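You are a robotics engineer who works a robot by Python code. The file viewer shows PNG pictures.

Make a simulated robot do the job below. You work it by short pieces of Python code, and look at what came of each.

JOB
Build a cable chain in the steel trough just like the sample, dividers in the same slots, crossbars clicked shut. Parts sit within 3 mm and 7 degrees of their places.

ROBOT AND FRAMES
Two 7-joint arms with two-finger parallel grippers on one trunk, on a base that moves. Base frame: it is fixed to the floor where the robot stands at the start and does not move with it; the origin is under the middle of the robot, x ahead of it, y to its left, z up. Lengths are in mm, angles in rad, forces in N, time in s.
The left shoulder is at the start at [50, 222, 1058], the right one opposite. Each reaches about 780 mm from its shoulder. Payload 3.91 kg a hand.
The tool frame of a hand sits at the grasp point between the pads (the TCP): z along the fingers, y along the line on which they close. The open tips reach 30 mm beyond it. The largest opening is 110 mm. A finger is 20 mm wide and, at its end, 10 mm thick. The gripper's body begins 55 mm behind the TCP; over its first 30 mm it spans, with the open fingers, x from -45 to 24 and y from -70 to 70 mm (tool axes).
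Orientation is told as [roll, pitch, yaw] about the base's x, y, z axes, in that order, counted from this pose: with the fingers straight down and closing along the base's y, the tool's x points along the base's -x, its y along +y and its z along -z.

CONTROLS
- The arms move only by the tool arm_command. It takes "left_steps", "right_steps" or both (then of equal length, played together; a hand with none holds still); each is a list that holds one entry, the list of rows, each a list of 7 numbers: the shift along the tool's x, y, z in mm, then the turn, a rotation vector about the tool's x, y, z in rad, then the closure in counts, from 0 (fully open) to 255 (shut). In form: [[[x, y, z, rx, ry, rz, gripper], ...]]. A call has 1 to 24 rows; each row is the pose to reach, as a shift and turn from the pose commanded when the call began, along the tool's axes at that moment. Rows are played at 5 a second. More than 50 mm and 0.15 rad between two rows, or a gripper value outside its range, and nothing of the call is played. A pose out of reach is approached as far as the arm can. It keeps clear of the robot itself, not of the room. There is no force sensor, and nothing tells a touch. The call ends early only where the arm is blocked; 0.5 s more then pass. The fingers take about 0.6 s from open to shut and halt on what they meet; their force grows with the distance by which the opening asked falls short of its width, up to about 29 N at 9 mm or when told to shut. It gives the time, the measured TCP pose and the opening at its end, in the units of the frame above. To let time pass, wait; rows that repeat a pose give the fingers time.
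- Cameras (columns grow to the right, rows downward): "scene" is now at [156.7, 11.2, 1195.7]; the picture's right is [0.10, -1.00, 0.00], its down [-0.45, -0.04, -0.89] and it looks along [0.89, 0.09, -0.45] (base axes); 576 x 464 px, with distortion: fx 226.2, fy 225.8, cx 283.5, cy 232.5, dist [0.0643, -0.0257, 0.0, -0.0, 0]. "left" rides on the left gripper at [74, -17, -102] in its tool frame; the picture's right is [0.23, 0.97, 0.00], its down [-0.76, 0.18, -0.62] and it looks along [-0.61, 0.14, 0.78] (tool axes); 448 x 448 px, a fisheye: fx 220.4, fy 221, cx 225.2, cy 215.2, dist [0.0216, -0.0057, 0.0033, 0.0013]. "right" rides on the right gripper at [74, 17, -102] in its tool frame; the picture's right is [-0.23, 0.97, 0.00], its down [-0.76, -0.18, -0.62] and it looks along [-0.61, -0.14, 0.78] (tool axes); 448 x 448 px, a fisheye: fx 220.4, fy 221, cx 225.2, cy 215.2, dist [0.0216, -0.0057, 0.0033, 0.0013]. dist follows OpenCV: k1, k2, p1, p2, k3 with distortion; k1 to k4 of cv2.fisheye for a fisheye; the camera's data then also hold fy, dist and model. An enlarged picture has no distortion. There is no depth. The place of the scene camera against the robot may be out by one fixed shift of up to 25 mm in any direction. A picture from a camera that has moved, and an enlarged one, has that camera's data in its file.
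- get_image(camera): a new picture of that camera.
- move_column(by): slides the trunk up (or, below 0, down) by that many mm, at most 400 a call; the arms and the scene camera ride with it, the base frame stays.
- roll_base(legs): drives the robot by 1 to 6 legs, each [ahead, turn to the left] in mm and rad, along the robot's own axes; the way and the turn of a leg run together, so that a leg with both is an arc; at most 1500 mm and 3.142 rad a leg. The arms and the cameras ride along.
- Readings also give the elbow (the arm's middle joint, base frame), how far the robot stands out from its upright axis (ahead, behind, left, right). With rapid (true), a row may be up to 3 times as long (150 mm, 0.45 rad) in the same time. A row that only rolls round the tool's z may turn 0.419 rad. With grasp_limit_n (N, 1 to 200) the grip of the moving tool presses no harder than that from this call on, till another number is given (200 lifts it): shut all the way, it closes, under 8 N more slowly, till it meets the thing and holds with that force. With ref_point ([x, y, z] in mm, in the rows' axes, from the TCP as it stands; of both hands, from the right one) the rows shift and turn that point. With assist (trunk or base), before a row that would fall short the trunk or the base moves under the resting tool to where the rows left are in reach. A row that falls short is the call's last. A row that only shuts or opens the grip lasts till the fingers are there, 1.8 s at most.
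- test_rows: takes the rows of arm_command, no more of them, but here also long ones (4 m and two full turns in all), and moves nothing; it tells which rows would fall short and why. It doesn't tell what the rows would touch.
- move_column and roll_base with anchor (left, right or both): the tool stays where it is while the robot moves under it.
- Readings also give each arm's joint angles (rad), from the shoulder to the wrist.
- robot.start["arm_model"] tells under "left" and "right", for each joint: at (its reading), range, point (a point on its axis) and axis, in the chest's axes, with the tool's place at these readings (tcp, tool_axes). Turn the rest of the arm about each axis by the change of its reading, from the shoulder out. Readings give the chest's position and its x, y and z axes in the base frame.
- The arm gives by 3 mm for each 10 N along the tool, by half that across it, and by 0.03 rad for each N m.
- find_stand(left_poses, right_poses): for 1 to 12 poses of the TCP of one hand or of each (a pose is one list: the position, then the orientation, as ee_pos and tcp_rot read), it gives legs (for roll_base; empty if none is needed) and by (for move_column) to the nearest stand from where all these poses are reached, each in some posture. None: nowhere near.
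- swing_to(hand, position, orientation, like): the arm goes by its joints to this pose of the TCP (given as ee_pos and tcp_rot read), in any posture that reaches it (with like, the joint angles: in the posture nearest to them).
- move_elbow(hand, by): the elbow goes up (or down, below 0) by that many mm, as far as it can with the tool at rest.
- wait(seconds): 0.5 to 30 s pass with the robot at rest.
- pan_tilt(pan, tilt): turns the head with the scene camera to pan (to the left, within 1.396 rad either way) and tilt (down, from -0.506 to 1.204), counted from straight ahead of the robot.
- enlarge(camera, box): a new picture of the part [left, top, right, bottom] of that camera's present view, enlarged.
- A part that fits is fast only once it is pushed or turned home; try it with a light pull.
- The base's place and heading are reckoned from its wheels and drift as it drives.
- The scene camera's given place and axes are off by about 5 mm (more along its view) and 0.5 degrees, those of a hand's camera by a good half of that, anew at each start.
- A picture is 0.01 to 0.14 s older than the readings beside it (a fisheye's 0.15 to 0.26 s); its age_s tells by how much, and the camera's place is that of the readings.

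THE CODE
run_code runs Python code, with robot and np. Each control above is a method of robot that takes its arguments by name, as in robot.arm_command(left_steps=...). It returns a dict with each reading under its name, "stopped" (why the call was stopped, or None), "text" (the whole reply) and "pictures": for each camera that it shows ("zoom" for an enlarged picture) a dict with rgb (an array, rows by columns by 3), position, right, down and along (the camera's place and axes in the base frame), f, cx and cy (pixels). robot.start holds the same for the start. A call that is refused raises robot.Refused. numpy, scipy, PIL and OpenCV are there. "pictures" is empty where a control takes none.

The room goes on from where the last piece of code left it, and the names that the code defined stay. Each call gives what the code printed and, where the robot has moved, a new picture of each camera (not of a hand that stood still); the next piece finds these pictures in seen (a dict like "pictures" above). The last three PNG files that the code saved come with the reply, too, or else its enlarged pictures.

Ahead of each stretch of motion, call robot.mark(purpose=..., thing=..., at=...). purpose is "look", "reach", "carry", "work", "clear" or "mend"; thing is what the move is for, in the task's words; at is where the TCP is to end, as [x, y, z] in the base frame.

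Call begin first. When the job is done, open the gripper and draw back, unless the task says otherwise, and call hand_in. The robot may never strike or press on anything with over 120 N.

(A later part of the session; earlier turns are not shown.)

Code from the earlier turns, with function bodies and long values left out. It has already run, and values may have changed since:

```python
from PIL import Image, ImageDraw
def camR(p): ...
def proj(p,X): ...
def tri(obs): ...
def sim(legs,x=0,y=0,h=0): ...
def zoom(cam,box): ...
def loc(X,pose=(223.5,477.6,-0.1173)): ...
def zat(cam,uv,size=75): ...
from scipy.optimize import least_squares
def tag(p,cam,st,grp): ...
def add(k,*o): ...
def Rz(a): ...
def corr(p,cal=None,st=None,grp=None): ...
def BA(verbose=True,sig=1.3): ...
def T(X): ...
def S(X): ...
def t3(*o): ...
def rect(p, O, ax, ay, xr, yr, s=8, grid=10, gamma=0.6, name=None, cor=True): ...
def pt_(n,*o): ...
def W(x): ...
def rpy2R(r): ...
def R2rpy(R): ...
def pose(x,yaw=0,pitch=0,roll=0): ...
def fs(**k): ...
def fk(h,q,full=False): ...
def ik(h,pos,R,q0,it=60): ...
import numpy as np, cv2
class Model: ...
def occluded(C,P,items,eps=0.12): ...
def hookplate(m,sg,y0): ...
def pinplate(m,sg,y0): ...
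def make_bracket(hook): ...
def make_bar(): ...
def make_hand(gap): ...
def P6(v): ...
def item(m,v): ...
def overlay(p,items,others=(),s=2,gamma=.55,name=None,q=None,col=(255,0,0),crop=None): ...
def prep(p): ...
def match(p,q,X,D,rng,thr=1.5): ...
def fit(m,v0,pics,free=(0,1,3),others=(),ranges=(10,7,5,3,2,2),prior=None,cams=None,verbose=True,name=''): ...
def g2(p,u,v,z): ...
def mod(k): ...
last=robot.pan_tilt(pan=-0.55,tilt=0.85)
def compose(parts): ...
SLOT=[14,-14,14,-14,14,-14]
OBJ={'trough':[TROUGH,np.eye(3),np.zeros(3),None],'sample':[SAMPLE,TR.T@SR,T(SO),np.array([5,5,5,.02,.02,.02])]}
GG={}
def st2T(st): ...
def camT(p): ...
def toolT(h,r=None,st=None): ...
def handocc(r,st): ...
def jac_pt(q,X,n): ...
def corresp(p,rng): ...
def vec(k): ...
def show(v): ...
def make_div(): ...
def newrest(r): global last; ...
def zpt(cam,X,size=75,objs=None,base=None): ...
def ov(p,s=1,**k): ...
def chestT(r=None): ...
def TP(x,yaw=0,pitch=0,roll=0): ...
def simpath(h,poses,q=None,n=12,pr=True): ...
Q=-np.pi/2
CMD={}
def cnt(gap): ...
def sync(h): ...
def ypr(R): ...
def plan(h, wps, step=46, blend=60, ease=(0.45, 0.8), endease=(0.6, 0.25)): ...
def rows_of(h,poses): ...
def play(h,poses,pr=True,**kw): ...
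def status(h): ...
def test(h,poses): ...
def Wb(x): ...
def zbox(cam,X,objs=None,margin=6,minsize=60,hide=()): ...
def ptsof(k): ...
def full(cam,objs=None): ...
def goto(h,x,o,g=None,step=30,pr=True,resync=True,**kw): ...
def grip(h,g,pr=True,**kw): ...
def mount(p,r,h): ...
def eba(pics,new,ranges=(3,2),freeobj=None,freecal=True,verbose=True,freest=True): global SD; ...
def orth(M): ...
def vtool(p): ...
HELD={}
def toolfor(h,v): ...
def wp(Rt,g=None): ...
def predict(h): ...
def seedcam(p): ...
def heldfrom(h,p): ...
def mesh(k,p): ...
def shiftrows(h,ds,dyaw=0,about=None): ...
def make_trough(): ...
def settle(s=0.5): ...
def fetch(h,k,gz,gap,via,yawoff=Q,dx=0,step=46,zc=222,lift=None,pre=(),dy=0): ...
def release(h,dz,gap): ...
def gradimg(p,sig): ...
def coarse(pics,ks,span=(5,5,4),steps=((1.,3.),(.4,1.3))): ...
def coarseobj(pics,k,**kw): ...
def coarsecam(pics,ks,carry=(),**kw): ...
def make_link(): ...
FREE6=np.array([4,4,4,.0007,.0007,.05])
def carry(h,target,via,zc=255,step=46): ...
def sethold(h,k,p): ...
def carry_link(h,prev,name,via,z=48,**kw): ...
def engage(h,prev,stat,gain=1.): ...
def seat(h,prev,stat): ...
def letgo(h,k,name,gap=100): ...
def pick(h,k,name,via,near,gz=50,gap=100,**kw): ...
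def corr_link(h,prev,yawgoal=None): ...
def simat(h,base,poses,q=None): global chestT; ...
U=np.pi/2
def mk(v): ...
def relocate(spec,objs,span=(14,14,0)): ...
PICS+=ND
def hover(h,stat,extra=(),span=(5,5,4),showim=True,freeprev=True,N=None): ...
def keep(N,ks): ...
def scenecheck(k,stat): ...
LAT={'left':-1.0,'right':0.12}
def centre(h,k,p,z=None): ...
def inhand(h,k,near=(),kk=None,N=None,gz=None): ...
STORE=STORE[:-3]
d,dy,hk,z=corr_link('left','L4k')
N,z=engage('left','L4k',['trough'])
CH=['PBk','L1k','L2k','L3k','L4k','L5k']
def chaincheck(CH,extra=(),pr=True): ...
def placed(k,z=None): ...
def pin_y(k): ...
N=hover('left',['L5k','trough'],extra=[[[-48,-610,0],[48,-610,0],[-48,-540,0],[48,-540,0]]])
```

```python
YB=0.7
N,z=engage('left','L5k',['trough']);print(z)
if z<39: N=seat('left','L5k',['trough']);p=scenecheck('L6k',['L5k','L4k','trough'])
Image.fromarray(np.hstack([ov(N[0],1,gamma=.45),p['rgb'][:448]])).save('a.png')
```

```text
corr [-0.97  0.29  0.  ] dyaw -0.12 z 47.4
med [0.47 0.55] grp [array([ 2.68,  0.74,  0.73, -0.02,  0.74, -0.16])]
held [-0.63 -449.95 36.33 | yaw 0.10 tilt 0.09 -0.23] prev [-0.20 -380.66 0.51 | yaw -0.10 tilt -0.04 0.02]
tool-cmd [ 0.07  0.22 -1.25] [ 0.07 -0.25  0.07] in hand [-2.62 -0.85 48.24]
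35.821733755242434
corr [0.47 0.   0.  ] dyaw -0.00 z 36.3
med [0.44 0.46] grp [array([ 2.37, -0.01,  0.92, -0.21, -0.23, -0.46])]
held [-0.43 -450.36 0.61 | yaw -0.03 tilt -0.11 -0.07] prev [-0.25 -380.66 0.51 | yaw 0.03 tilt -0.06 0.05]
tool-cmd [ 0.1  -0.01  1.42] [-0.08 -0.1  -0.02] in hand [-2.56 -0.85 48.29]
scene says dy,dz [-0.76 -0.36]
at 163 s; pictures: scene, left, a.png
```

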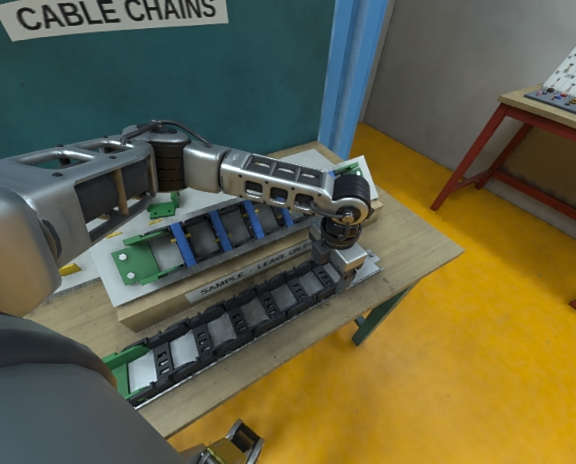

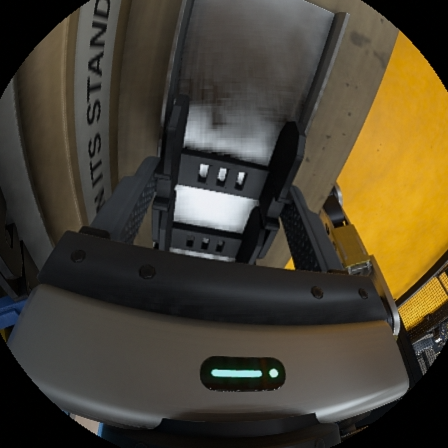

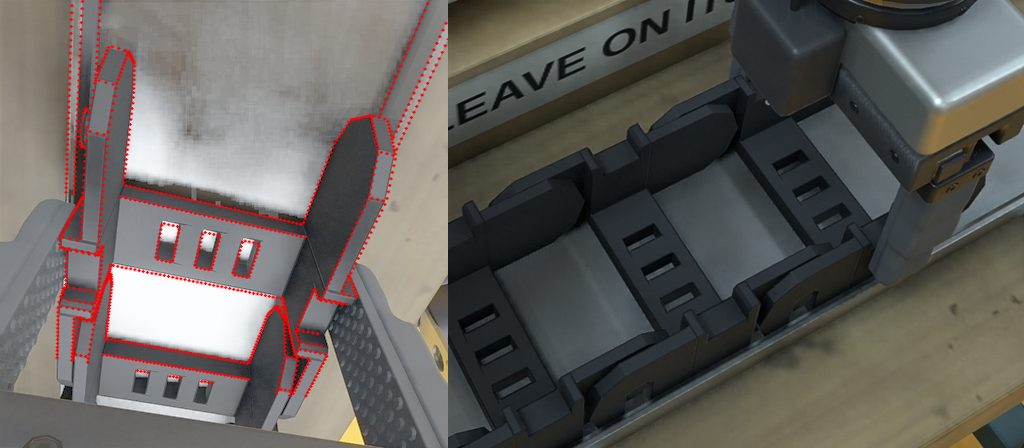

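```python
def fetch(h,k,gz,gap,via,yawoff=Q,dx=0,step=46,zc=222,lift=None,pre=(),dy=0,off=(0,0,0)):
    v=vec(k);R,t=CMD[h];o=yawoff+v[3];c=v[:3]+Rz(v[3])@[dx,dy,0]+off
    w=[([t[0],t[1],zc],ypr(R))] if lift is None else lift
    w+=[(x,a,cnt(gap)) for x,a in via]+[([c[0],c[1],zc-15],o,cnt(gap)),([c[0],c[1],7+gz+off[2]],o)]
    ps=plan(h,w,blend=[60]+[200]*len(via)+[70],step=step,endease=(.7,.45,.2))
    return list(pre)+ps,np.array([c[0],c[1],7+gz])
letgo('left','L6k','the sixth chain link')
N=pick('left','HB','the end bracket with hooks',[([215,-345,225],U-.9)],[],yawoff=U,off=(-2,0,0))
CH=['PBk','L1k','L2k','L3k','L4k','L5k','L6k'];M=chaincheck(CH);pin_y('L6k')
Image.fromarray(ov(N[0],1,gamma=.45)).save('b.png')
if 82<last['left_finger_gap']<85 and N[0]['med']<.65:
    carry_link('left','L6k','the end bracket with hooks',[([225,-345,255],U-.9)],z=47.5)
    N=hover('left',['L6k','trough'],extra=[[[-48,-610,0],[48,-610,0],[-48,-560,0],[48,-560,0]]]);p=scenecheck('HBk',['L6k','L5k','trough'])
```

```text
t=169.5 left at [ 422.27 -173.21   56.13] ypr [-14.72  -0.17   0.23] err [ 1.79  0.31 -0.87] [ 0.18 -0.22 -0.06] gap 83.4 q [ 1.19  1.38 -1.53  1.15 -1.5   1.23 -2.59] elb [218.   9. 341.] chest z 369
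med [0.41] grp [array([-0.  ,  0.  , -0.  , -0.05,  0.11,  0.09])]
[421.43 -175.30 8.16 | yaw -104.59 tilt 0.00 -0.00] tool-cmd [ 0.41 -0.61 -0.62] [ 0.12 -0.18  0.02] in hand [-0.69 -1.14 48.21]
med [0.65 0.53 0.43 0.46 0.53 0.62 0.56 0.67] grp [array([ 0.04,  0.37, -0.41,  0.62,  0.04, -0.76])]
PBk [0.01 -29.39 0.44 | yaw -0.18 tilt -0.00 -0.01]
L1k [0.05 -98.91 0.47 | yaw -0.23 tilt 0.00 -0.02]
L2k [-0.48 -169.02 0.45 | yaw -0.01 tilt -0.01 0.02]
L3k [-0.08 -239.60 0.45 | yaw 0.03 tilt -0.00 0.01]
L4k [0.07 -310.23 0.45 | yaw 0.01 tilt -0.00 0.03]
L5k [-0.49 -380.49 0.45 | yaw -0.17 tilt 0.01 0.01]
L6k [-0.63 -450.71 0.47 | yaw 0.13 tilt 0.01 0.01]
t=174.5 left at [   0.93 -520.48   95.84] ypr [89.9  -0.06  0.11] err [2.37 0.83 0.12] [-0.09 -0.06 -0.05] gap 83.4 q [ 1.33  0.36 -1.51  1.46 -1.78  1.52  0.58] elb [ 144. -272.  305.] chest z 370
med [0.53 0.68 0.34] grp [array([ 0.9 ,  0.6 , -0.62, -0.93, -0.47,  0.39])]
held [0.11 -521.19 46.41 | yaw 0.17 tilt -0.02 0.16] prev [-0.60 -450.86 0.44 | yaw -0.03 tilt -0.01 -0.00]
tool-cmd [ 0.7  -0.84 -0.73] [0.09 0.13 0.11] in hand [-0.77 -1.11 48.58]
scene says dy,dz [-0.73 -0.58]
at 175 s; pictures: scene, left, b.png, a.png
```

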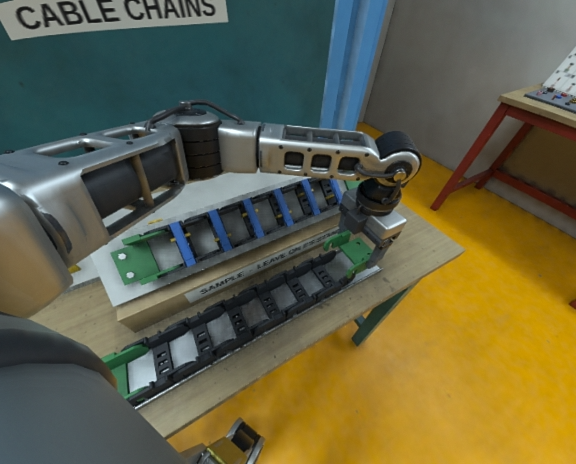

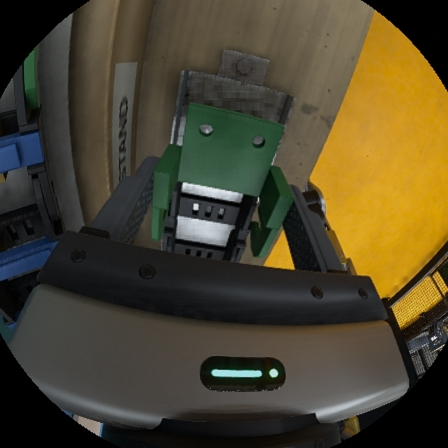

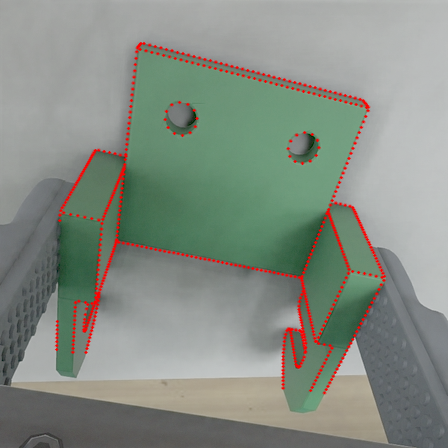

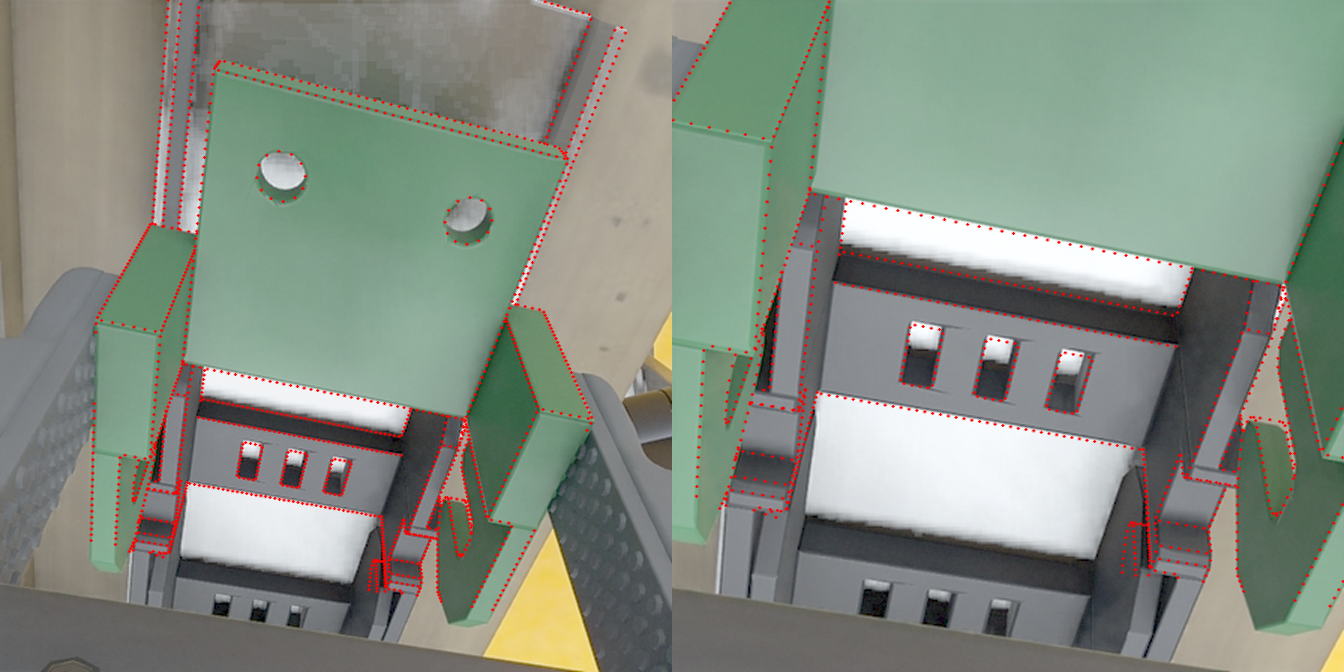

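```python
YB=0.9
N,z=engage('left','L6k',['trough'],gain=.9);print(z)
if z<39: N=seat('left','L6k',['trough']);p=scenecheck('HBk',['L6k','L5k','trough'])
Image.fromarray(np.hstack([ov(N[0],1,gamma=.45),p['rgb'][:448]])).save('a.png')
```

```text
corr [-0.65  1.23  0.  ] dyaw 0.06 z 46.4
med [0.47 0.68] grp [array([ 1.52,  0.21,  1.04, -0.72,  0.44, -0.47])]
held [-0.70 -519.43 37.45 | yaw -0.08 tilt -0.01 0.18] prev [-0.28 -450.91 0.45 | yaw -0.30 tilt -0.03 0.00]
tool-cmd [ 0.51  0.02 -0.13] [ 0.05  0.16 -0.06] in hand [-0.6  -1.1  48.67]
36.992826607924414
corr [ 0.15 -0.58  0.  ] dyaw 0.26 z 37.4
med [0.47 0.52] grp [array([ 2.43,  0.45,  0.54, -0.65, -0.34, -0.47])]
held [-0.36 -520.70 -0.17 | yaw 0.04 tilt -0.08 0.04] prev [-0.43 -451.00 0.46 | yaw 0.21 tilt -0.04 0.04]
tool-cmd [ 0.59 -0.7   1.62] [ 0.03  0.02 -0.19] in hand [-0.53 -1.05 48.55]
scene says dy,dz [-0.3  -0.08]
at 179 s; pictures: scene, left, a.png
```

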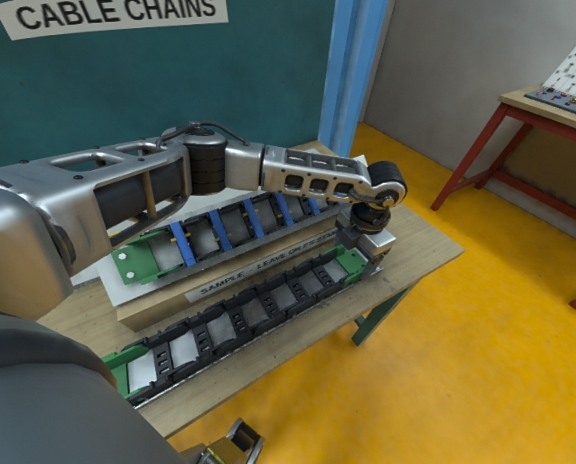

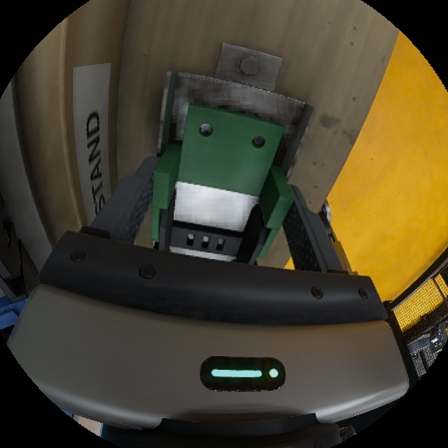

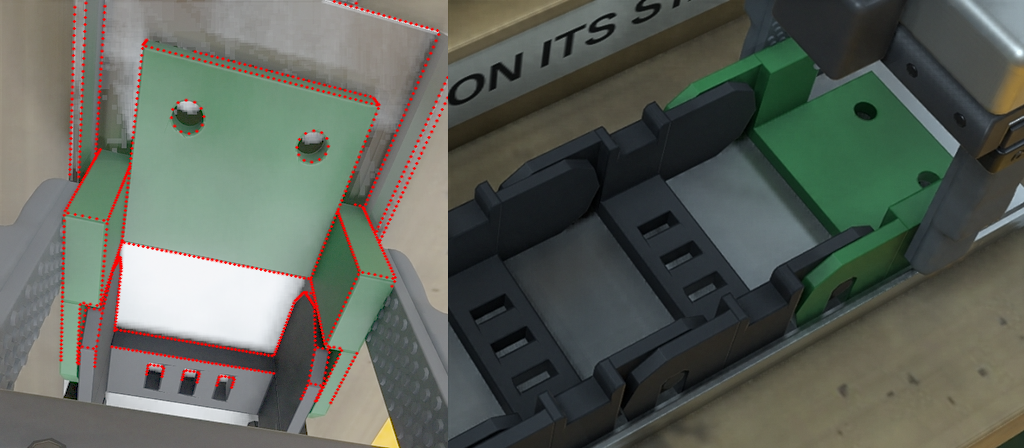

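```python
LP0=dict(FB=10,fh=13,sl=7,sw=3,ss=14,ny=55.5,ty=41.3,my=50.6,mz=14.5,H=42,xi=32,xp=36.7,xh=37.3,nh=8.4,nc=9.9,nd=34,mh=13,hs=5.3,ht=26.3,cz=40.2)
def make_linkp(L,hulls=True):
    class M2(Model):
        def hull(s,V):
            if hulls: Model.hull(s,V)
    m=M2();g=type('o',(),L);H=g.H;c=21
    for sg in (1,-1):
        a,b=35+g.hs,35-g.hs
        o=[(g.mh,H),(g.ty,H),(g.my,c+g.mz),(g.ny,c),(g.my,c-g.mz),(46.3,0),(a+2.2,0),(a,2.5),(a,23.2),(38,g.ht),(32,g.ht),(b,23.2),(b,2.5),(b-2.2,0),(g.mh,0)]
        m.prismx(sg*g.xh,sg*42,o,[[(g.mh,0),(b-2.2,0),(b,2.5),(b,H),(g.mh,H)],[(b-.1,g.ht),(a+.1,g.ht),(a+.1,H),(b-.1,H)],[(a,H)]+o[1:8]],closed=False)
        m.prismx(sg*g.xi,sg*g.xp,[(-g.mh,H),(-g.ty,H),(-g.my,c+g.mz),(-g.ny,c),(-g.my,c-g.mz),(-g.ty,0),(-g.mh,0)],closed=False)
        cc=[(-35+5*np.cos(t),21+5*np.sin(t)) for t in np.arange(10)*np.pi/5];m.hull([(x,*t) for x in (sg*36.7,sg*41.5) for t in cc])
        o=[(-g.mh,H),(-g.nc,H),(-g.nh,g.cz),(-g.nh,g.nd),(g.nh,g.nd),(g.nh,g.cz),(g.nc,H),(g.mh,H)]
        for x in (g.xi,42):
            for i in range(7): m.edge((sg*x,*o[i]),(sg*x,*o[i+1]))
        m.edge((sg*42,-g.mh,0),(sg*42,g.mh,0))
        for y,z in o[1:-1]: m.edge((sg*g.xi,y,z),(sg*42,y,z))
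        m.edge((sg*g.xi,g.mh,H),(sg*g.xh,g.mh,H));m.edge((sg*g.xp,-g.mh,H),(sg*42,-g.mh,H))
        m.edge((sg*g.xi,g.mh,g.FB),(sg*g.xi,g.mh,H));m.edge((sg*42,-g.mh,0),(sg*42,-g.mh,H));m.edge((sg*g.xp,-g.mh,0),(sg*42,-g.mh,0))
        m.box(sg*g.xi,sg*42,-g.mh,g.mh,0,g.nd,False)
        for d in (1,-1): m.hull([(sg*x,d*y,z) for x in (g.xi,42) for y,z in ((g.mh,33),(g.mh,H),(g.nc,H),(g.nh,g.cz),(g.nh,33))])
    m.box(-32,32,-g.fh,g.fh,0,g.FB,False)
    for y in (-g.fh,g.fh):
        for z in (0,g.FB): m.edge((-32,y,z),(32,y,z))
    for x in (-g.ss,0,g.ss): m.rectz(x-g.sw,x+g.sw,-g.sl,g.sl,g.FB)
    return m
DATA=[(p,q,k,R,t,its) for p,q,ks,its in STORE for k,R,t in ks]
for p in PICS:
    if p['grp']=='r3' and p.get('model') is None: DATA.append((p,camT(p),'L1',*OBJ['L1'][1:3],[tuple(OBJ[k][:3]) for k in p['objs']]+p['occ']))
LP=dict(LP0);names=list(LP);keys=sorted({(d[0]['grp'],d[2]) for d in DATA});X0=np.zeros((len(keys),4))
def edges(L): return np.array(make_linkp(L,False).E)
for rng in (4,3,2):
    m=make_linkp(LP);P,D,I=m.samples();E=np.array(m.E);fr=np.linalg.norm(P-E[I,0],axis=1)/np.linalg.norm(E[I,1]-E[I,0],axis=1);Cs=[]
    for p,q,k,R,t,its in DATA:
        j=keys.index((p['grp'],k));Rj=Rz(X0[j,3]/50)@R;X=P@Rj.T+t+X0[j,:3]
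        vis=~occluded(q['position'],X,[(m,Rj,t+X0[j,:3])]+[it for it in its if np.linalg.norm(it[2]-t)>3])
        ok,uv,n,w=match(p,q,X[vis],D[vis]@Rj.T,rng)
        if ok.sum()>30: Cs.append((q,j,R,t,I[vis][ok],fr[vis][ok],uv[ok],n[ok],w[ok]))
    cache={}
    def res(x):
        key=tuple(x[:len(names)])
        if key not in cache: cache[key]=edges(dict(zip(names,key)))
        E=cache[key];Xp=x[len(names):].reshape(-1,4)
        r=[((proj(q,(E[i,0]+f[:,None]*(E[i,1]-E[i,0]))@(Rz(Xp[j,3]/50)@R).T+t+Xp[j,:3])-uv)*n).sum(1)*w for q,j,R,t,i,f,uv,n,w in Cs]
        return np.concatenate(r+[(x[:len(names)]-[LP0[k] for k in names])*1.5,Xp.ravel()*.5])
    s=least_squares(res,np.r_[[LP[k] for k in names],X0.ravel()],loss='cauchy',f_scale=.8,max_nfev=12)
    LP=dict(zip(names,s.x[:len(names)]));X0=s.x[len(names):].reshape(-1,4);print(np.median(np.abs(s.fun)))
print({k:round(float(v),2) for k,v in LP.items()});print(X0.round(1).tolist())
```

```text
0.3632355450115537
0.34663394096437633
0.33162745076992356
{'FB': 9.77, 'fh': 12.71, 'sl': 7.49, 'sw': 3.06, 'ss': 14.04, 'ny': 55.01, 'ty': 41.13, 'my': 50.83, 'mz': 14.58, 'H': 42.32, 'xi': 32.11, 'xp': 36.36, 'xh': 37.15, 'nh': 8.58, 'nc': 10.09, 'nd': 34.2, 'mh': 13.19, 'hs': 5.53, 'ht': 26.67, 'cz': 40.71}
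[[0.1, -0.4, 0.6, -0.1], [-0.1, -0.1, -0.2, -0.0], [0.1, 0.1, 0.2, 0.1], [-0.0, -0.1, -0.3, -0.0], [0.0, -0.1, -0.2, 0.0], [0.1, -0.3, 0.5, 0.0], [-0.0, -0.2, -0.3, -0.0], [0.2, -0.0, 0.1, 0.0], [0.1, -0.4, 0.8, -0.0], [-0.0, -0.1, -0.3, 0.0], [-0.4, -0.0, 0.2, 0.0]]
at 179 s; pictures: none, as the robot has not moved
```

```python
LINK=make_linkp(LP)
for k in OBJ:
    if k[0]=='L': OBJ[k][0]=LINK
for k,(x,y) in zip(['D0','D1','D2','D3','D4','D5'],[(287.5,44.5),(343,44.5),(287.5,-50.7),(343,-50.7),(287.5,-146),(343,-146)]): OBJ[k][1:3]=P6([x,y,7.3,0,0,0])
letgo('left','HBk','the end bracket with hooks')
ps,c=fetch('left','D5',36+32,26,[([190,-330,222],U)],yawoff=U,off=(-2,0,0))
robot.mark(purpose='reach',thing='a yellow divider',at=Wb([c[0],c[1],43]))
play('left',ps);settle()
DS=['D2','D3','D4','D5']
N=[zbox('left',ptsof('D5'),['D5'],margin=10),zbox('left',ptsof('D4'),['D4'],margin=10),zbox('left',np.vstack([ptsof('B5'),ptsof('B4')]),['B5','B4']),zbox('left',np.vstack([ptsof('D2'),ptsof('D3')]),['D2','D3'],margin=10)]
Image.fromarray(np.hstack([ov(p) for p in N])).save('a.png')
```

```text
t=183.9 left at [ 343.03 -145.88   74.73] ypr [89.84  0.06 -0.06] err [ 2.03  0.12 -0.27] [-0.06 -0.06 -0.16] gap 26.0 q [ 1.15  1.64 -1.52  1.64 -1.57  1.2  -0.53] elb [192.  75. 371.] chest z 368
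at 184 s; pictures: scene, left, a.png
```

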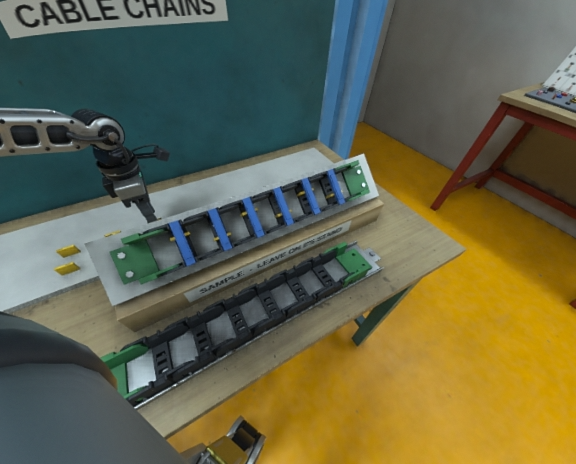

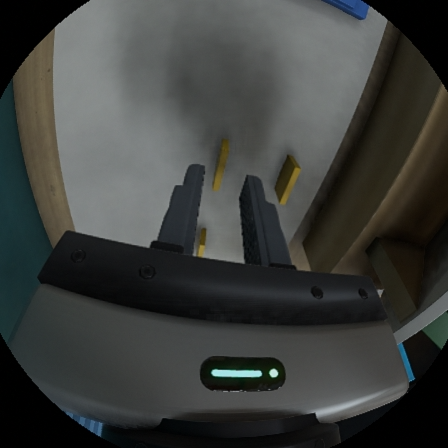

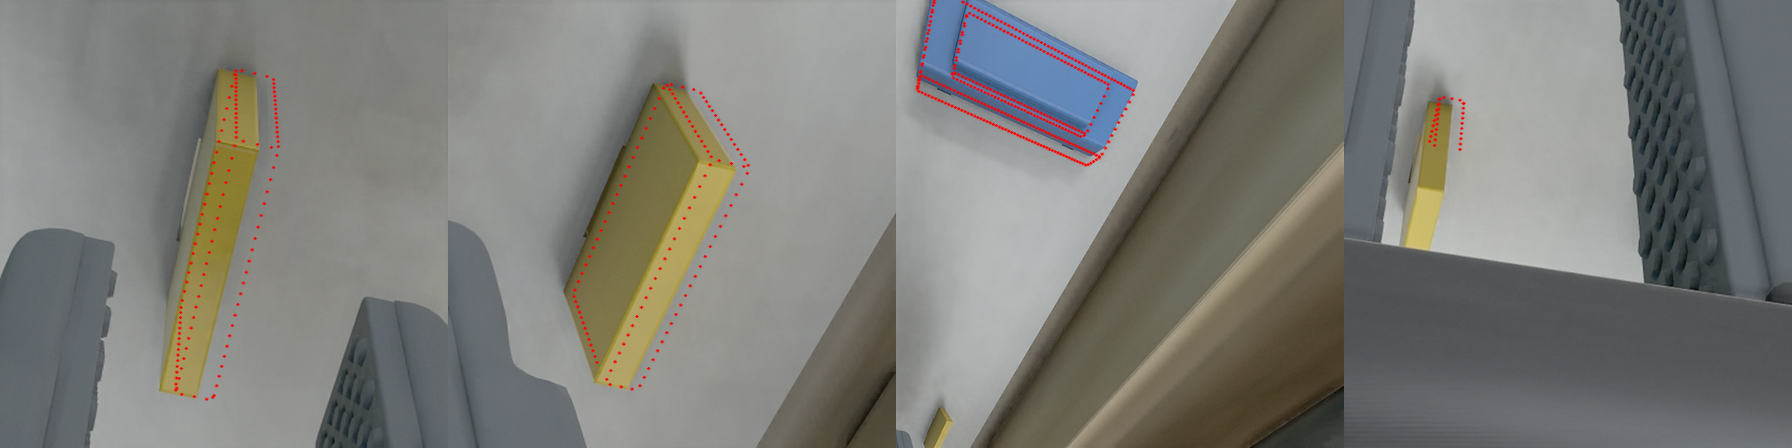

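```python
def make_div(L=17.3,Hh=23,th=2.5,tl=7,td=0):
    m=Model();m.box(-th,th,-L,L,0,Hh)
    if td: m.box(-th,th,-tl,tl,-td,0)
    return m
for k in ('D5','D4'): coarseobj(N[:2],k,span=(4,3,0))
best=[]
for L in (16.6,17,17.3,17.6):
    for Hh in (21,22,23,24):
        m=make_div(L,Hh);sc=0;vs=[]
        for k,p in (('D5',N[0]),('D4',N[1])):
            v=fit(m,vec(k),[p],ranges=(6,4,2),verbose=False);R,t=P6(v);P,D,I=m.samples();q=camT(p);X=P@R.T+t;vis=~occluded(q['position'],X,[(m,R,t)])
            ok,uv,n,w=match(p,q,X[vis],D[vis]@R.T,5);sc+=np.minimum(np.abs(((proj(q,X[vis])-uv)*n).sum(1))[ok],3).mean();vs.append(v)
        best.append((round(sc,2),L,Hh,vs))
best.sort(key=lambda b:b[0]);print([b[:3] for b in best[:5]]);print([show(v) for v in best[0][3]])
DIV=make_div(*best[0][1:3])
for i in range(6): OBJ['D%d'%i][0]=DIV
OBJ['D5'][1:3]=P6(best[0][3][0]);OBJ['D4'][1:3]=P6(best[0][3][1])
R,t=vtool(N[0]);print('tool',t,'div in tool',R.T@(OBJ['D5'][2]-t))
Image.fromarray(np.hstack([ov(p) for p in N[:2]])).save('a.png')
```

```text
[(np.float64(1.35), 17.3, 24), (np.float64(1.39), 17, 24), (np.float64(1.49), 17.6, 24), (np.float64(1.68), 16.6, 21), (np.float64(1.79), 17, 23)]
['[345.19 -145.64 7.30 | yaw 0.06 tilt 0.00 0.00]', '[288.90 -145.63 7.30 | yaw 0.04 tilt 0.00 0.00]']
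tool [ 342.32 -145.93   75.39] div in tool [-0.41 -2.79 68.09]
at 184 s; pictures: a.png
```

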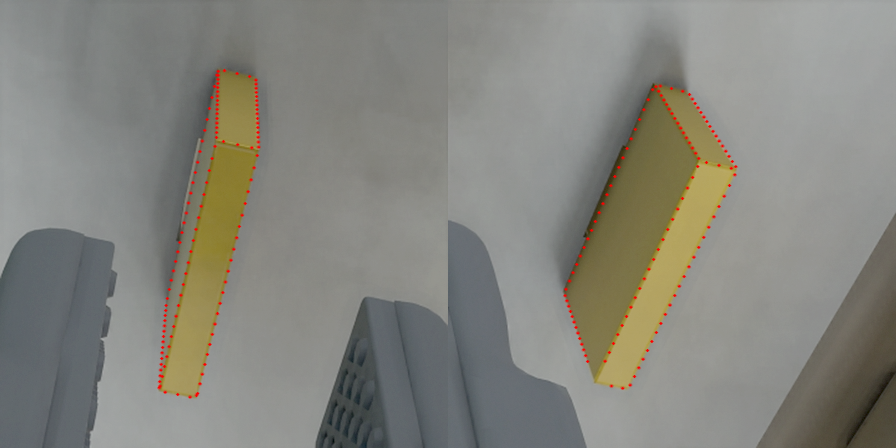

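```python
def grab_div(h,k,N):
    R,t=vtool(N[0]);r=R.T@(OBJ[k][2]-t);d=R@(r-[0,LAT[h],36.])
    ps=shiftrows(h,[d*[1,1,0]*a+[0,0,d[2]*b] for a,b in ((.7,.3),(1,.65),(1,.9),(1,1))]);play(h,ps+[ps[-1][:2]+(255,)])
    seen[h]=robot.get_image(camera=h)['pictures'][h]
    kk=k+'k';OBJ[kk]=[DIV,OBJ[k][1].copy(),OBJ[k][2].copy(),FREE6]
    p=zbox(h,ptsof(kk),[kk],margin=8);p['occ']=[(FING(last[h+'_finger_gap'],h),*vtool(p))];GG[p['grp']]=np.zeros(6)
    R,t=vtool(p);OBJ[kk][2]=t+R@[0,LAT[h],36.];OBJ[kk][1]=Rz(ypr(R)[0]-U)
    coarseobj([p],kk,span=(.5,2.5,2),steps=((.5,2.),(.25,1.2)))
    v=fit(DIV,vec(kk),[p],free=(0,1,2),ranges=(4,3,2),prior=[1,1,.15,1,1,1]);OBJ[kk][1:3]=P6(v);sethold(h,kk,p);print('in hand',HELD[h][2]);return p
def FING(gap,h):
    m=Model();g=gap/2+.3
    for sg in (1,-1):
        m.box(-10.5,10.5,sg*g+LAT[h],sg*(g+11)+LAT[h],-5,31,False);m.box(-11.5,11.5,sg*g+LAT[h],sg*(g+16)+LAT[h],-57,0,False)
    m.box(-46,26,-58,58,-105,-53,False);return m
p=grab_div('left','D5',N)
Image.fromarray(ov(p,2)).save('a.png')
```

```text
t=186.0 left at [ 345.26 -143.4    43.13] ypr [89.84  0.06 -0.06] err [2.43 2.25 0.23] [-0.06 -0.06 -0.16] gap 4.4 q [ 1.1   1.6  -1.57  1.58 -1.56  1.1  -0.54] elb [198.  67. 364.] chest z 368
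 fit [ 345.21 -146.2     7.71] [-0.19  0.    0.  ] n 60 med 0.17
in hand [ 0.8  -0.68 33.9 ]
at 186 s; pictures: scene, left, a.png
```

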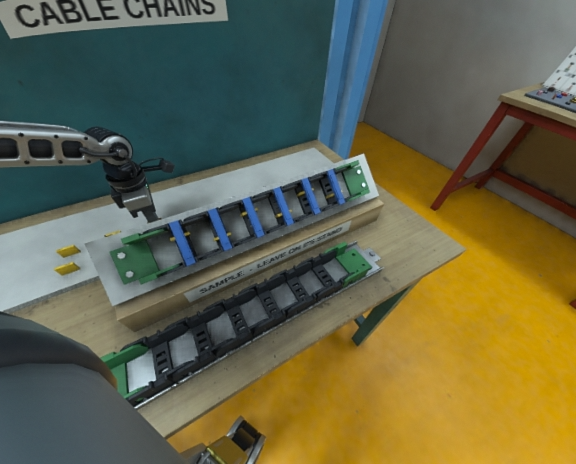

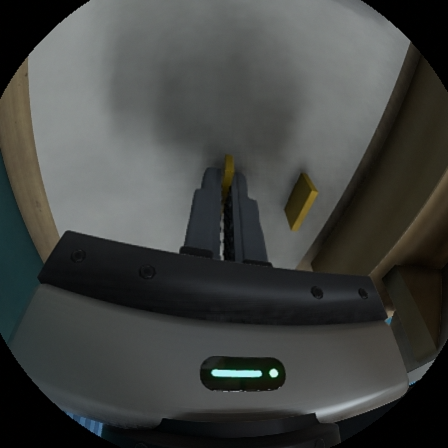

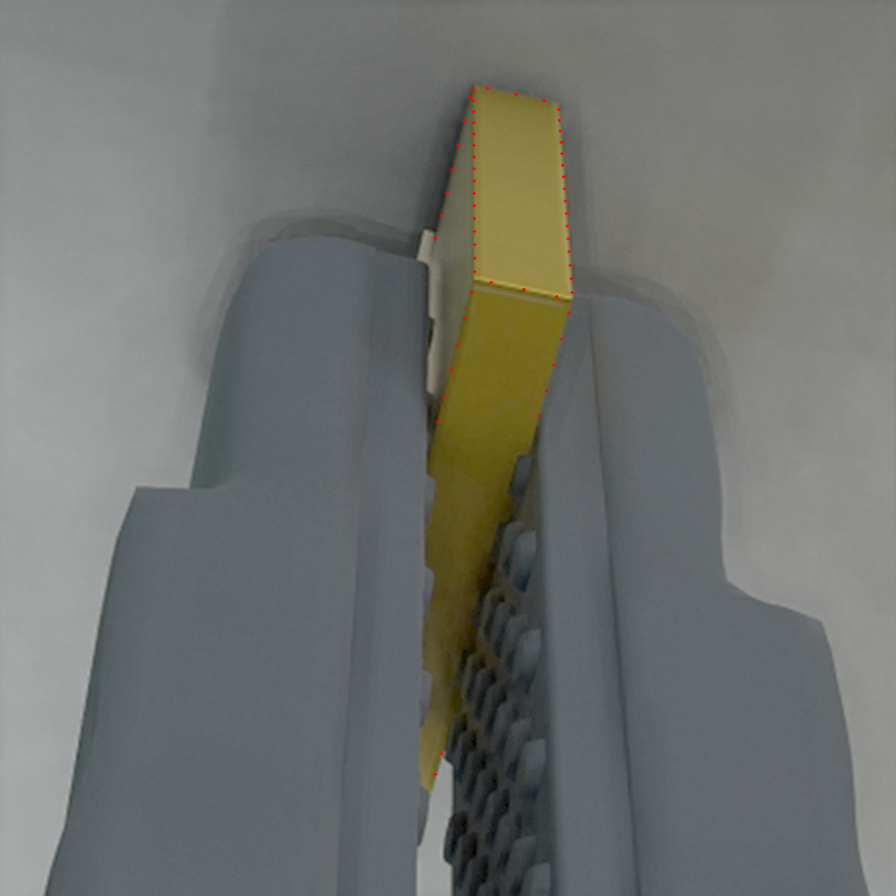

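```python
LK=['L1k','L2k','L3k','L4k','L5k','L6k'];CH=['PBk']+LK+['HBk']
M=chaincheck(CH)
def carry(h,target,via,zc=255,step=46,ease=(.45,.8)):
    R,t=CMD[h];Rg,tg=toolfor(h,target)
    w=[([t[0],t[1],zc],ypr(R))]+list(via)+[([tg[0],tg[1],zc-10],ypr(Rg)),wp((Rg,tg))]
    return plan(h,w,blend=[55]+[200]*len(via)+[60],step=step,ease=ease,endease=(.7,.4,.12))
def slotpos(i):
    _,R,t,_=OBJ[LK[i]];return t+R@[SLOT[i],0,9.8]
def carry_div(h,i,via,z=25,off=(0,0,0)):
    s=slotpos(i);ps=carry(h,[s[0]+off[0],s[1]+off[1],z+off[2],0,0,0],via,zc=240,ease=(.2,.5,.85))
    robot.mark(purpose='carry',thing='a yellow divider, to its slot in link %d'%(i+1),at=Wb(toolfor(h,[*s,0,0,0])[1]))
    play(h,ps);settle()
carry_div('left',5,[([190,-310,240],U)])
f=full('left');heldfrom('left',f)
s=slotpos(5);box=[s+[a,b,c] for a in (-25,25) for b in (-25,20) for c in (0,40)]
N=[zbox('left',box,['L6k','D5k']),zbox('scene',box,['L6k','D5k'],minsize=50)]
Image.fromarray(np.hstack([cv2.resize(N[0]['rgb'],(800,800),interpolation=cv2.INTER_CUBIC),cv2.resize(N[1]['rgb'],(1000,800),interpolation=cv2.INTER_CUBIC)])).save('a.png')
```

```text
med [0.48 0.43 0.44 0.44 0.48 0.69 0.63 0.64] grp [array([-0.07,  0.41, -0.46,  0.56,  0.32, -0.53])]
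PBk [0.08 -29.37 0.44 | yaw -0.19 tilt -0.00 -0.01]
L1k [0.06 -99.03 0.46 | yaw -0.27 tilt 0.01 -0.00]
L2k [-0.48 -168.92 0.47 | yaw -0.09 tilt 0.01 0.01]
L3k [-0.10 -239.42 0.45 | yaw -0.09 tilt 0.01 0.01]
L4k [-0.06 -310.12 0.47 | yaw -0.11 tilt 0.00 0.01]
L5k [-0.62 -380.37 0.46 | yaw -0.15 tilt 0.00 0.01]
L6k [-0.79 -450.19 0.46 | yaw -0.06 tilt 0.00 0.00]
HBk [-0.76 -520.30 0.44 | yaw -0.18 tilt 0.02 0.03]
t=190.6 left at [ -12.95 -449.52   59.04] ypr [89.84  0.06 -0.06] err [ 2.56 -0.2   0.14] [ 0.03 -0.01 -0.16] gap 4.4 q [ 1.24  0.52 -1.56  1.79 -1.89  1.49  0.76] elb [ 170. -229.  280.] chest z 369
at 191 s; pictures: scene, left, a.png
```

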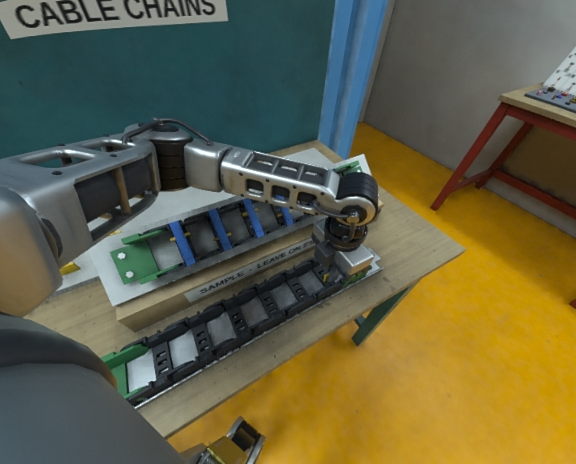

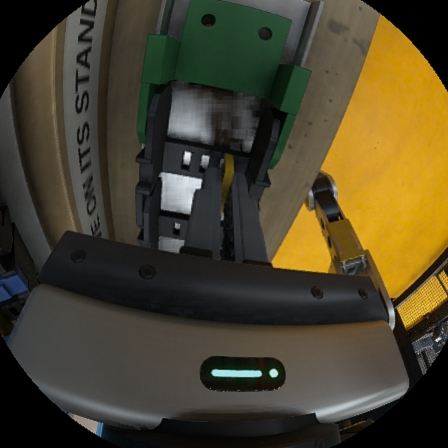

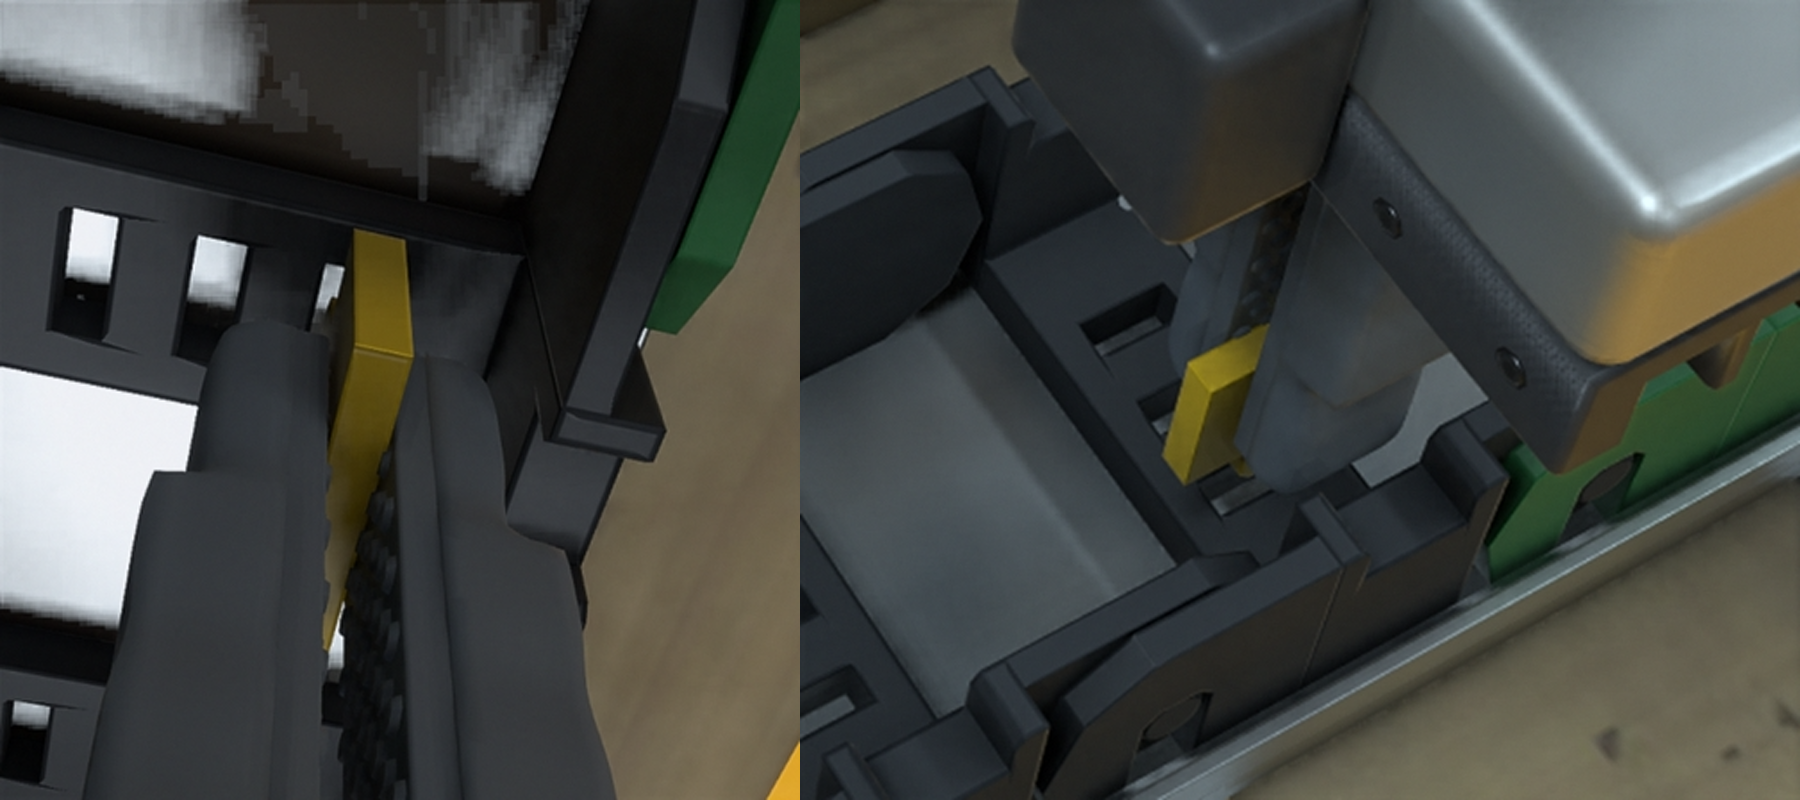

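```python
DIVT=make_div(17.3,24,2.5,7,7)
def hover_small(h,i,showim=True,stat=None,scene=True,mode='div'):
    k=HELD[h][0];lk=LK[i];f=full(h);GG[f['grp']]=np.zeros(6);heldfrom(h,f)
    j=CH.index(lk);stat=[lk,CH[j-1],CH[j+1],'trough']+(stat or []);objs=stat+[k]
    c=OBJ[lk][2];s=OBJ[k][2]
    box=[np.array([s[0],s[1],10])+[a,b,z] for a in (-22,22) for b in (-22,22) for z in (0,40)] if mode=='div' else [s+[a,b,z] for a in (-44,44) for b in (-14,14) for z in (-10,10)]
    N=[zbox(h,box,objs),zbox(h,ptsof(lk),objs)]
    def occ():
        o=[(FING(last[h+'_finger_gap'],h),*vtool(N[0]))]
        for p in N: p['occ']=o
    occ();coarsecam(N,[lk],carry=[k],span=(4,4,3));occ()
    if scene:
        N.append(zbox('scene',box+list(ptsof(lk)),objs));occ();coarsecam(N[2:],[lk],span=(2,2,0),steps=((.5,1.5),))
    sig=OBJ[lk][3];OBJ[lk][3]=np.array([.5,.3,.05,.001,.001,.006])
    for p in N: p['objs']=stat;p['hide']=[k]
    eba(N,N,ranges=(4,2,2),freeobj=[lk],freecal=False,freest=False,verbose=False);heldfrom(h,N[0]);occ()
    for p in N: p['objs']=objs;p['hide']=[]
    OBJ[k][3]=np.array([1.5,1.5,1.5,.002,.002,.004])
    eba(N,N,ranges=(7,4,3,2),freeobj=[k,lk],freecal=False,freest=False,verbose=False);OBJ[lk][3]=sig
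    R,t=vtool(N[0]);Rl,tl=OBJ[lk][1:3];rel=Rl.T@(OBJ[k][2]-tl)-([SLOT[i],0,9.8] if mode=='div' else [0,0,34.2])
    print('med',np.round([p['med'] for p in N],2),'rel',rel,'sd',SD['o',k][:3],'dyaw %.2f'%np.degrees((vec(k)[3]-vec(lk)[3]+np.pi/2)%np.pi-np.pi/2),'link',show(vec(lk)),'tool-cmd',t-CMD[h][1],'in hand',R.T@(OBJ[k][2]-t))
    if showim: Image.fromarray(np.hstack([ov(N[0],1.3,gamma=.45)[:580]]+[ov(p,1.3,gamma=.45)[:580] for p in N[2:]])).save('a.png')
    return N,rel
OBJ['D5k'][0]=DIVT
N,rel=hover_small('left',5)
```

```text
med [0.49 0.42 0.51] rel [-0.27 -1.09 15.29] sd [0.04 0.08 0.16] dyaw 0.20 link [-0.81 -450.21 0.46 | yaw -0.13 tilt 0.00 -0.02] tool-cmd [-0.57 -0.52 -0.42] in hand [ 1.51 -0.96 32.94]
at 191 s; pictures: a.png
```

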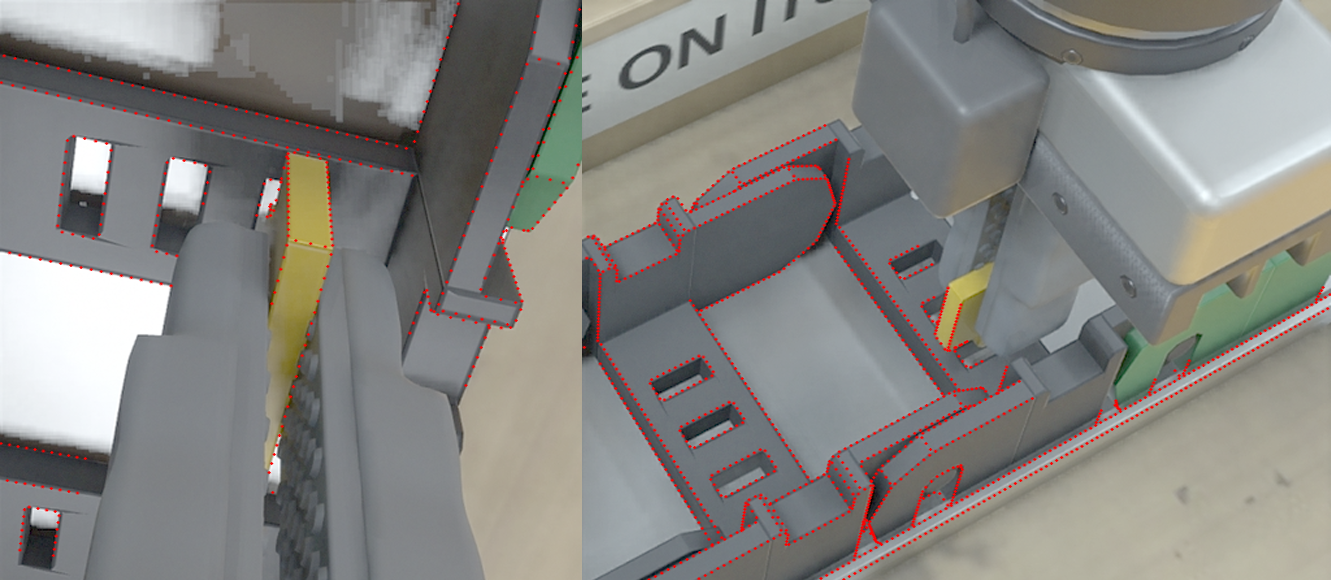

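```python
def FING(gap,h):
    m=Model();g=gap/2+.3
    for sg in (1,-1):
        m.box(-10.5,10.5,sg*g+LAT[h],sg*(g+11)+LAT[h],-5,31,False);m.box(-11.5,11.5,sg*g+LAT[h],sg*(g+16)+LAT[h],-57,0,False)
    m.box(-25,25,-57,57,-105,-53,False);m.box(-47,-24,-23,23,-105,-53,False);return m
def insert_div(h,i,rel,extra=1.5):
    d=-rel*[1,1,0];n=rel[2]+extra
    play(h,shiftrows(h,[d+[0,0,-n*f] for f in (.1,.3,.52,.75,.92,1)]),pr=False);settle()
    return hover_small(h,i)
N,rel=insert_div('left',5,rel)
```

```text
med [0.5  0.43 0.55] rel [-0.12  0.11 -0.05] sd [0.05 0.08 0.15] dyaw 0.51 link [-0.82 -450.07 0.49 | yaw -0.18 tilt -0.01 -0.05] tool-cmd [-0.62 -0.26  1.03] in hand [ 1.48 -0.87 32.91]
at 193 s; pictures: scene, left, a.png
```

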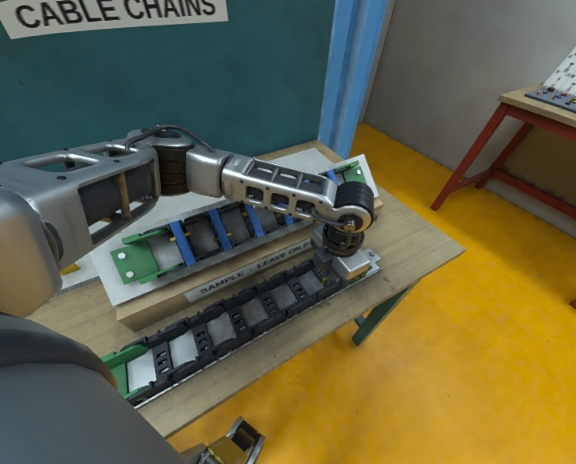

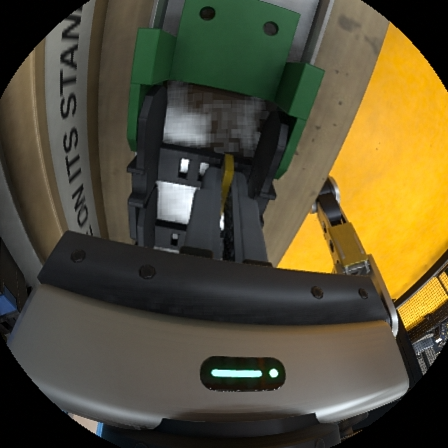

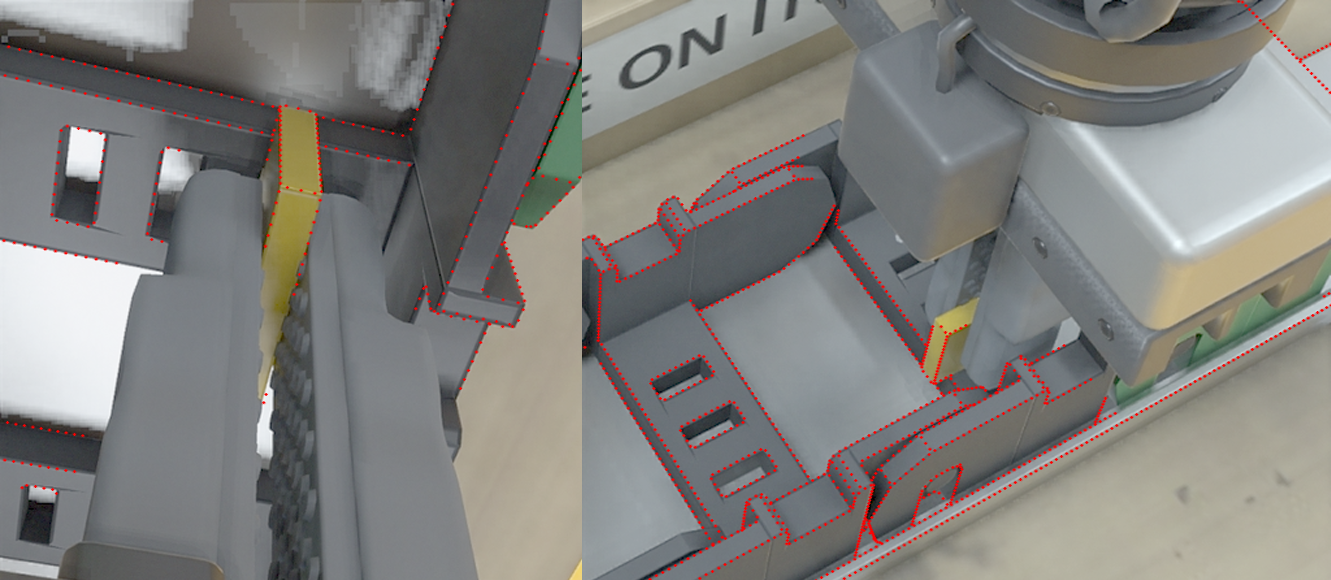

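```python
for k,(x,y) in zip(['D0','D1','D2','D3','D4'],[(288.9,44.6),(345.2,44.6),(288.9,-50.5),(345.2,-50.5),(288.9,-145.6)]): OBJ[k][1:3]=P6([x,y,7.3,0,0,0])
DOFF=np.array([-2.3,0,0.]);DK={}
def letgo_div(h,i):
    k=HELD[h][0];OBJ[k][0]=DIV;OBJ[k][3]=np.array([1,1,.3,.02,.02,.03]);DK[i]=k;t=CMD[h][1]
    robot.mark(purpose='clear',thing='the yellow divider in link %d'%(i+1),at=Wb([t[0],t[1],222]))
    play(h,release(h,0,11.5),pr=False)
def pick_div(h,k,via,**kw):
    ps,c=fetch(h,k,37.5,26,via,yawoff=U,off=DOFF,**kw)
    robot.mark(purpose='reach',thing='a yellow divider',at=Wb(c))
    r=play(h,ps+[ps[-1][:2]+(255,)]);assert not r['stopped'] and 3.5<last[h+'_finger_gap']<5.5
    seen[h]=robot.get_image(camera=h)['pictures'][h]
    kk=k+'k';OBJ[kk]=[DIV,OBJ[k][1].copy(),OBJ[k][2].copy(),FREE6]
    p=zbox(h,ptsof(kk),[kk],margin=8);GG[p['grp']]=np.zeros(6);R,t=vtool(p);p['occ']=[(FING(last[h+'_finger_gap'],h),R,t)]
    OBJ[kk][2]=t+R@[0,LAT[h],34.5];OBJ[kk][1]=Rz(ypr(R)[0]-U)
    coarseobj([p],kk,span=(.25,4,2),steps=((.4,2.),(.2,1.2)))
    v=fit(DIV,vec(kk),[p],free=(0,1,2),ranges=(4,3,2),prior=[.1,1,.3,1,1,1],verbose=False);OBJ[kk][1:3]=P6(v);sethold(h,kk,p);print('in hand',HELD[h][2],'tool-cmd',t-CMD[h][1]);OBJ[kk][0]=DIVT
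    Image.fromarray(ov(p,1)).save('b.png');return p
letgo_div('left',5)
p=pick_div('left','D3',[([190,-250,222],U)])
carry_div('left',4,[([190,-240,240],U)],off=(.5,.5,0))
N,rel=hover_small('left',4)
```

```text
t=198.7 left at [344.21 -50.59  45.13] ypr [89.96  0.12 -0.06] err [ 1.31 -0.09  0.63] [-0.12 -0.06 -0.04] gap 4.2 q [ 1.27  1.81 -1.81  1.61 -1.51  1.03 -0.75] elb [160. 117. 380.] chest z 370
in hand [ 0.82 -0.81 34.9 ] tool-cmd [ 2.91 -0.11 -0.6 ]
t=203.2 left at [  15.57 -378.6    60.03] ypr [89.96  0.12 -0.06] err [2.57 0.39 0.14] [ 0.04  0.06 -0.04] gap 4.2 q [ 1.16  0.76 -1.53  2.05 -1.95  1.49  0.77] elb [ 201. -159.  279.] chest z 371
med [0.4  0.37 0.54] rel [ 1.16 -0.32 14.74] sd [0.04 0.07 0.14] dyaw 0.53 link [-0.59 -380.36 0.43 | yaw -0.10 tilt -0.01 0.01] tool-cmd [ 0.66 -0.62 -0.11] in hand [ 1.08 -0.79 34.81]
at 204 s; pictures: scene, left, b.png, a.png
```

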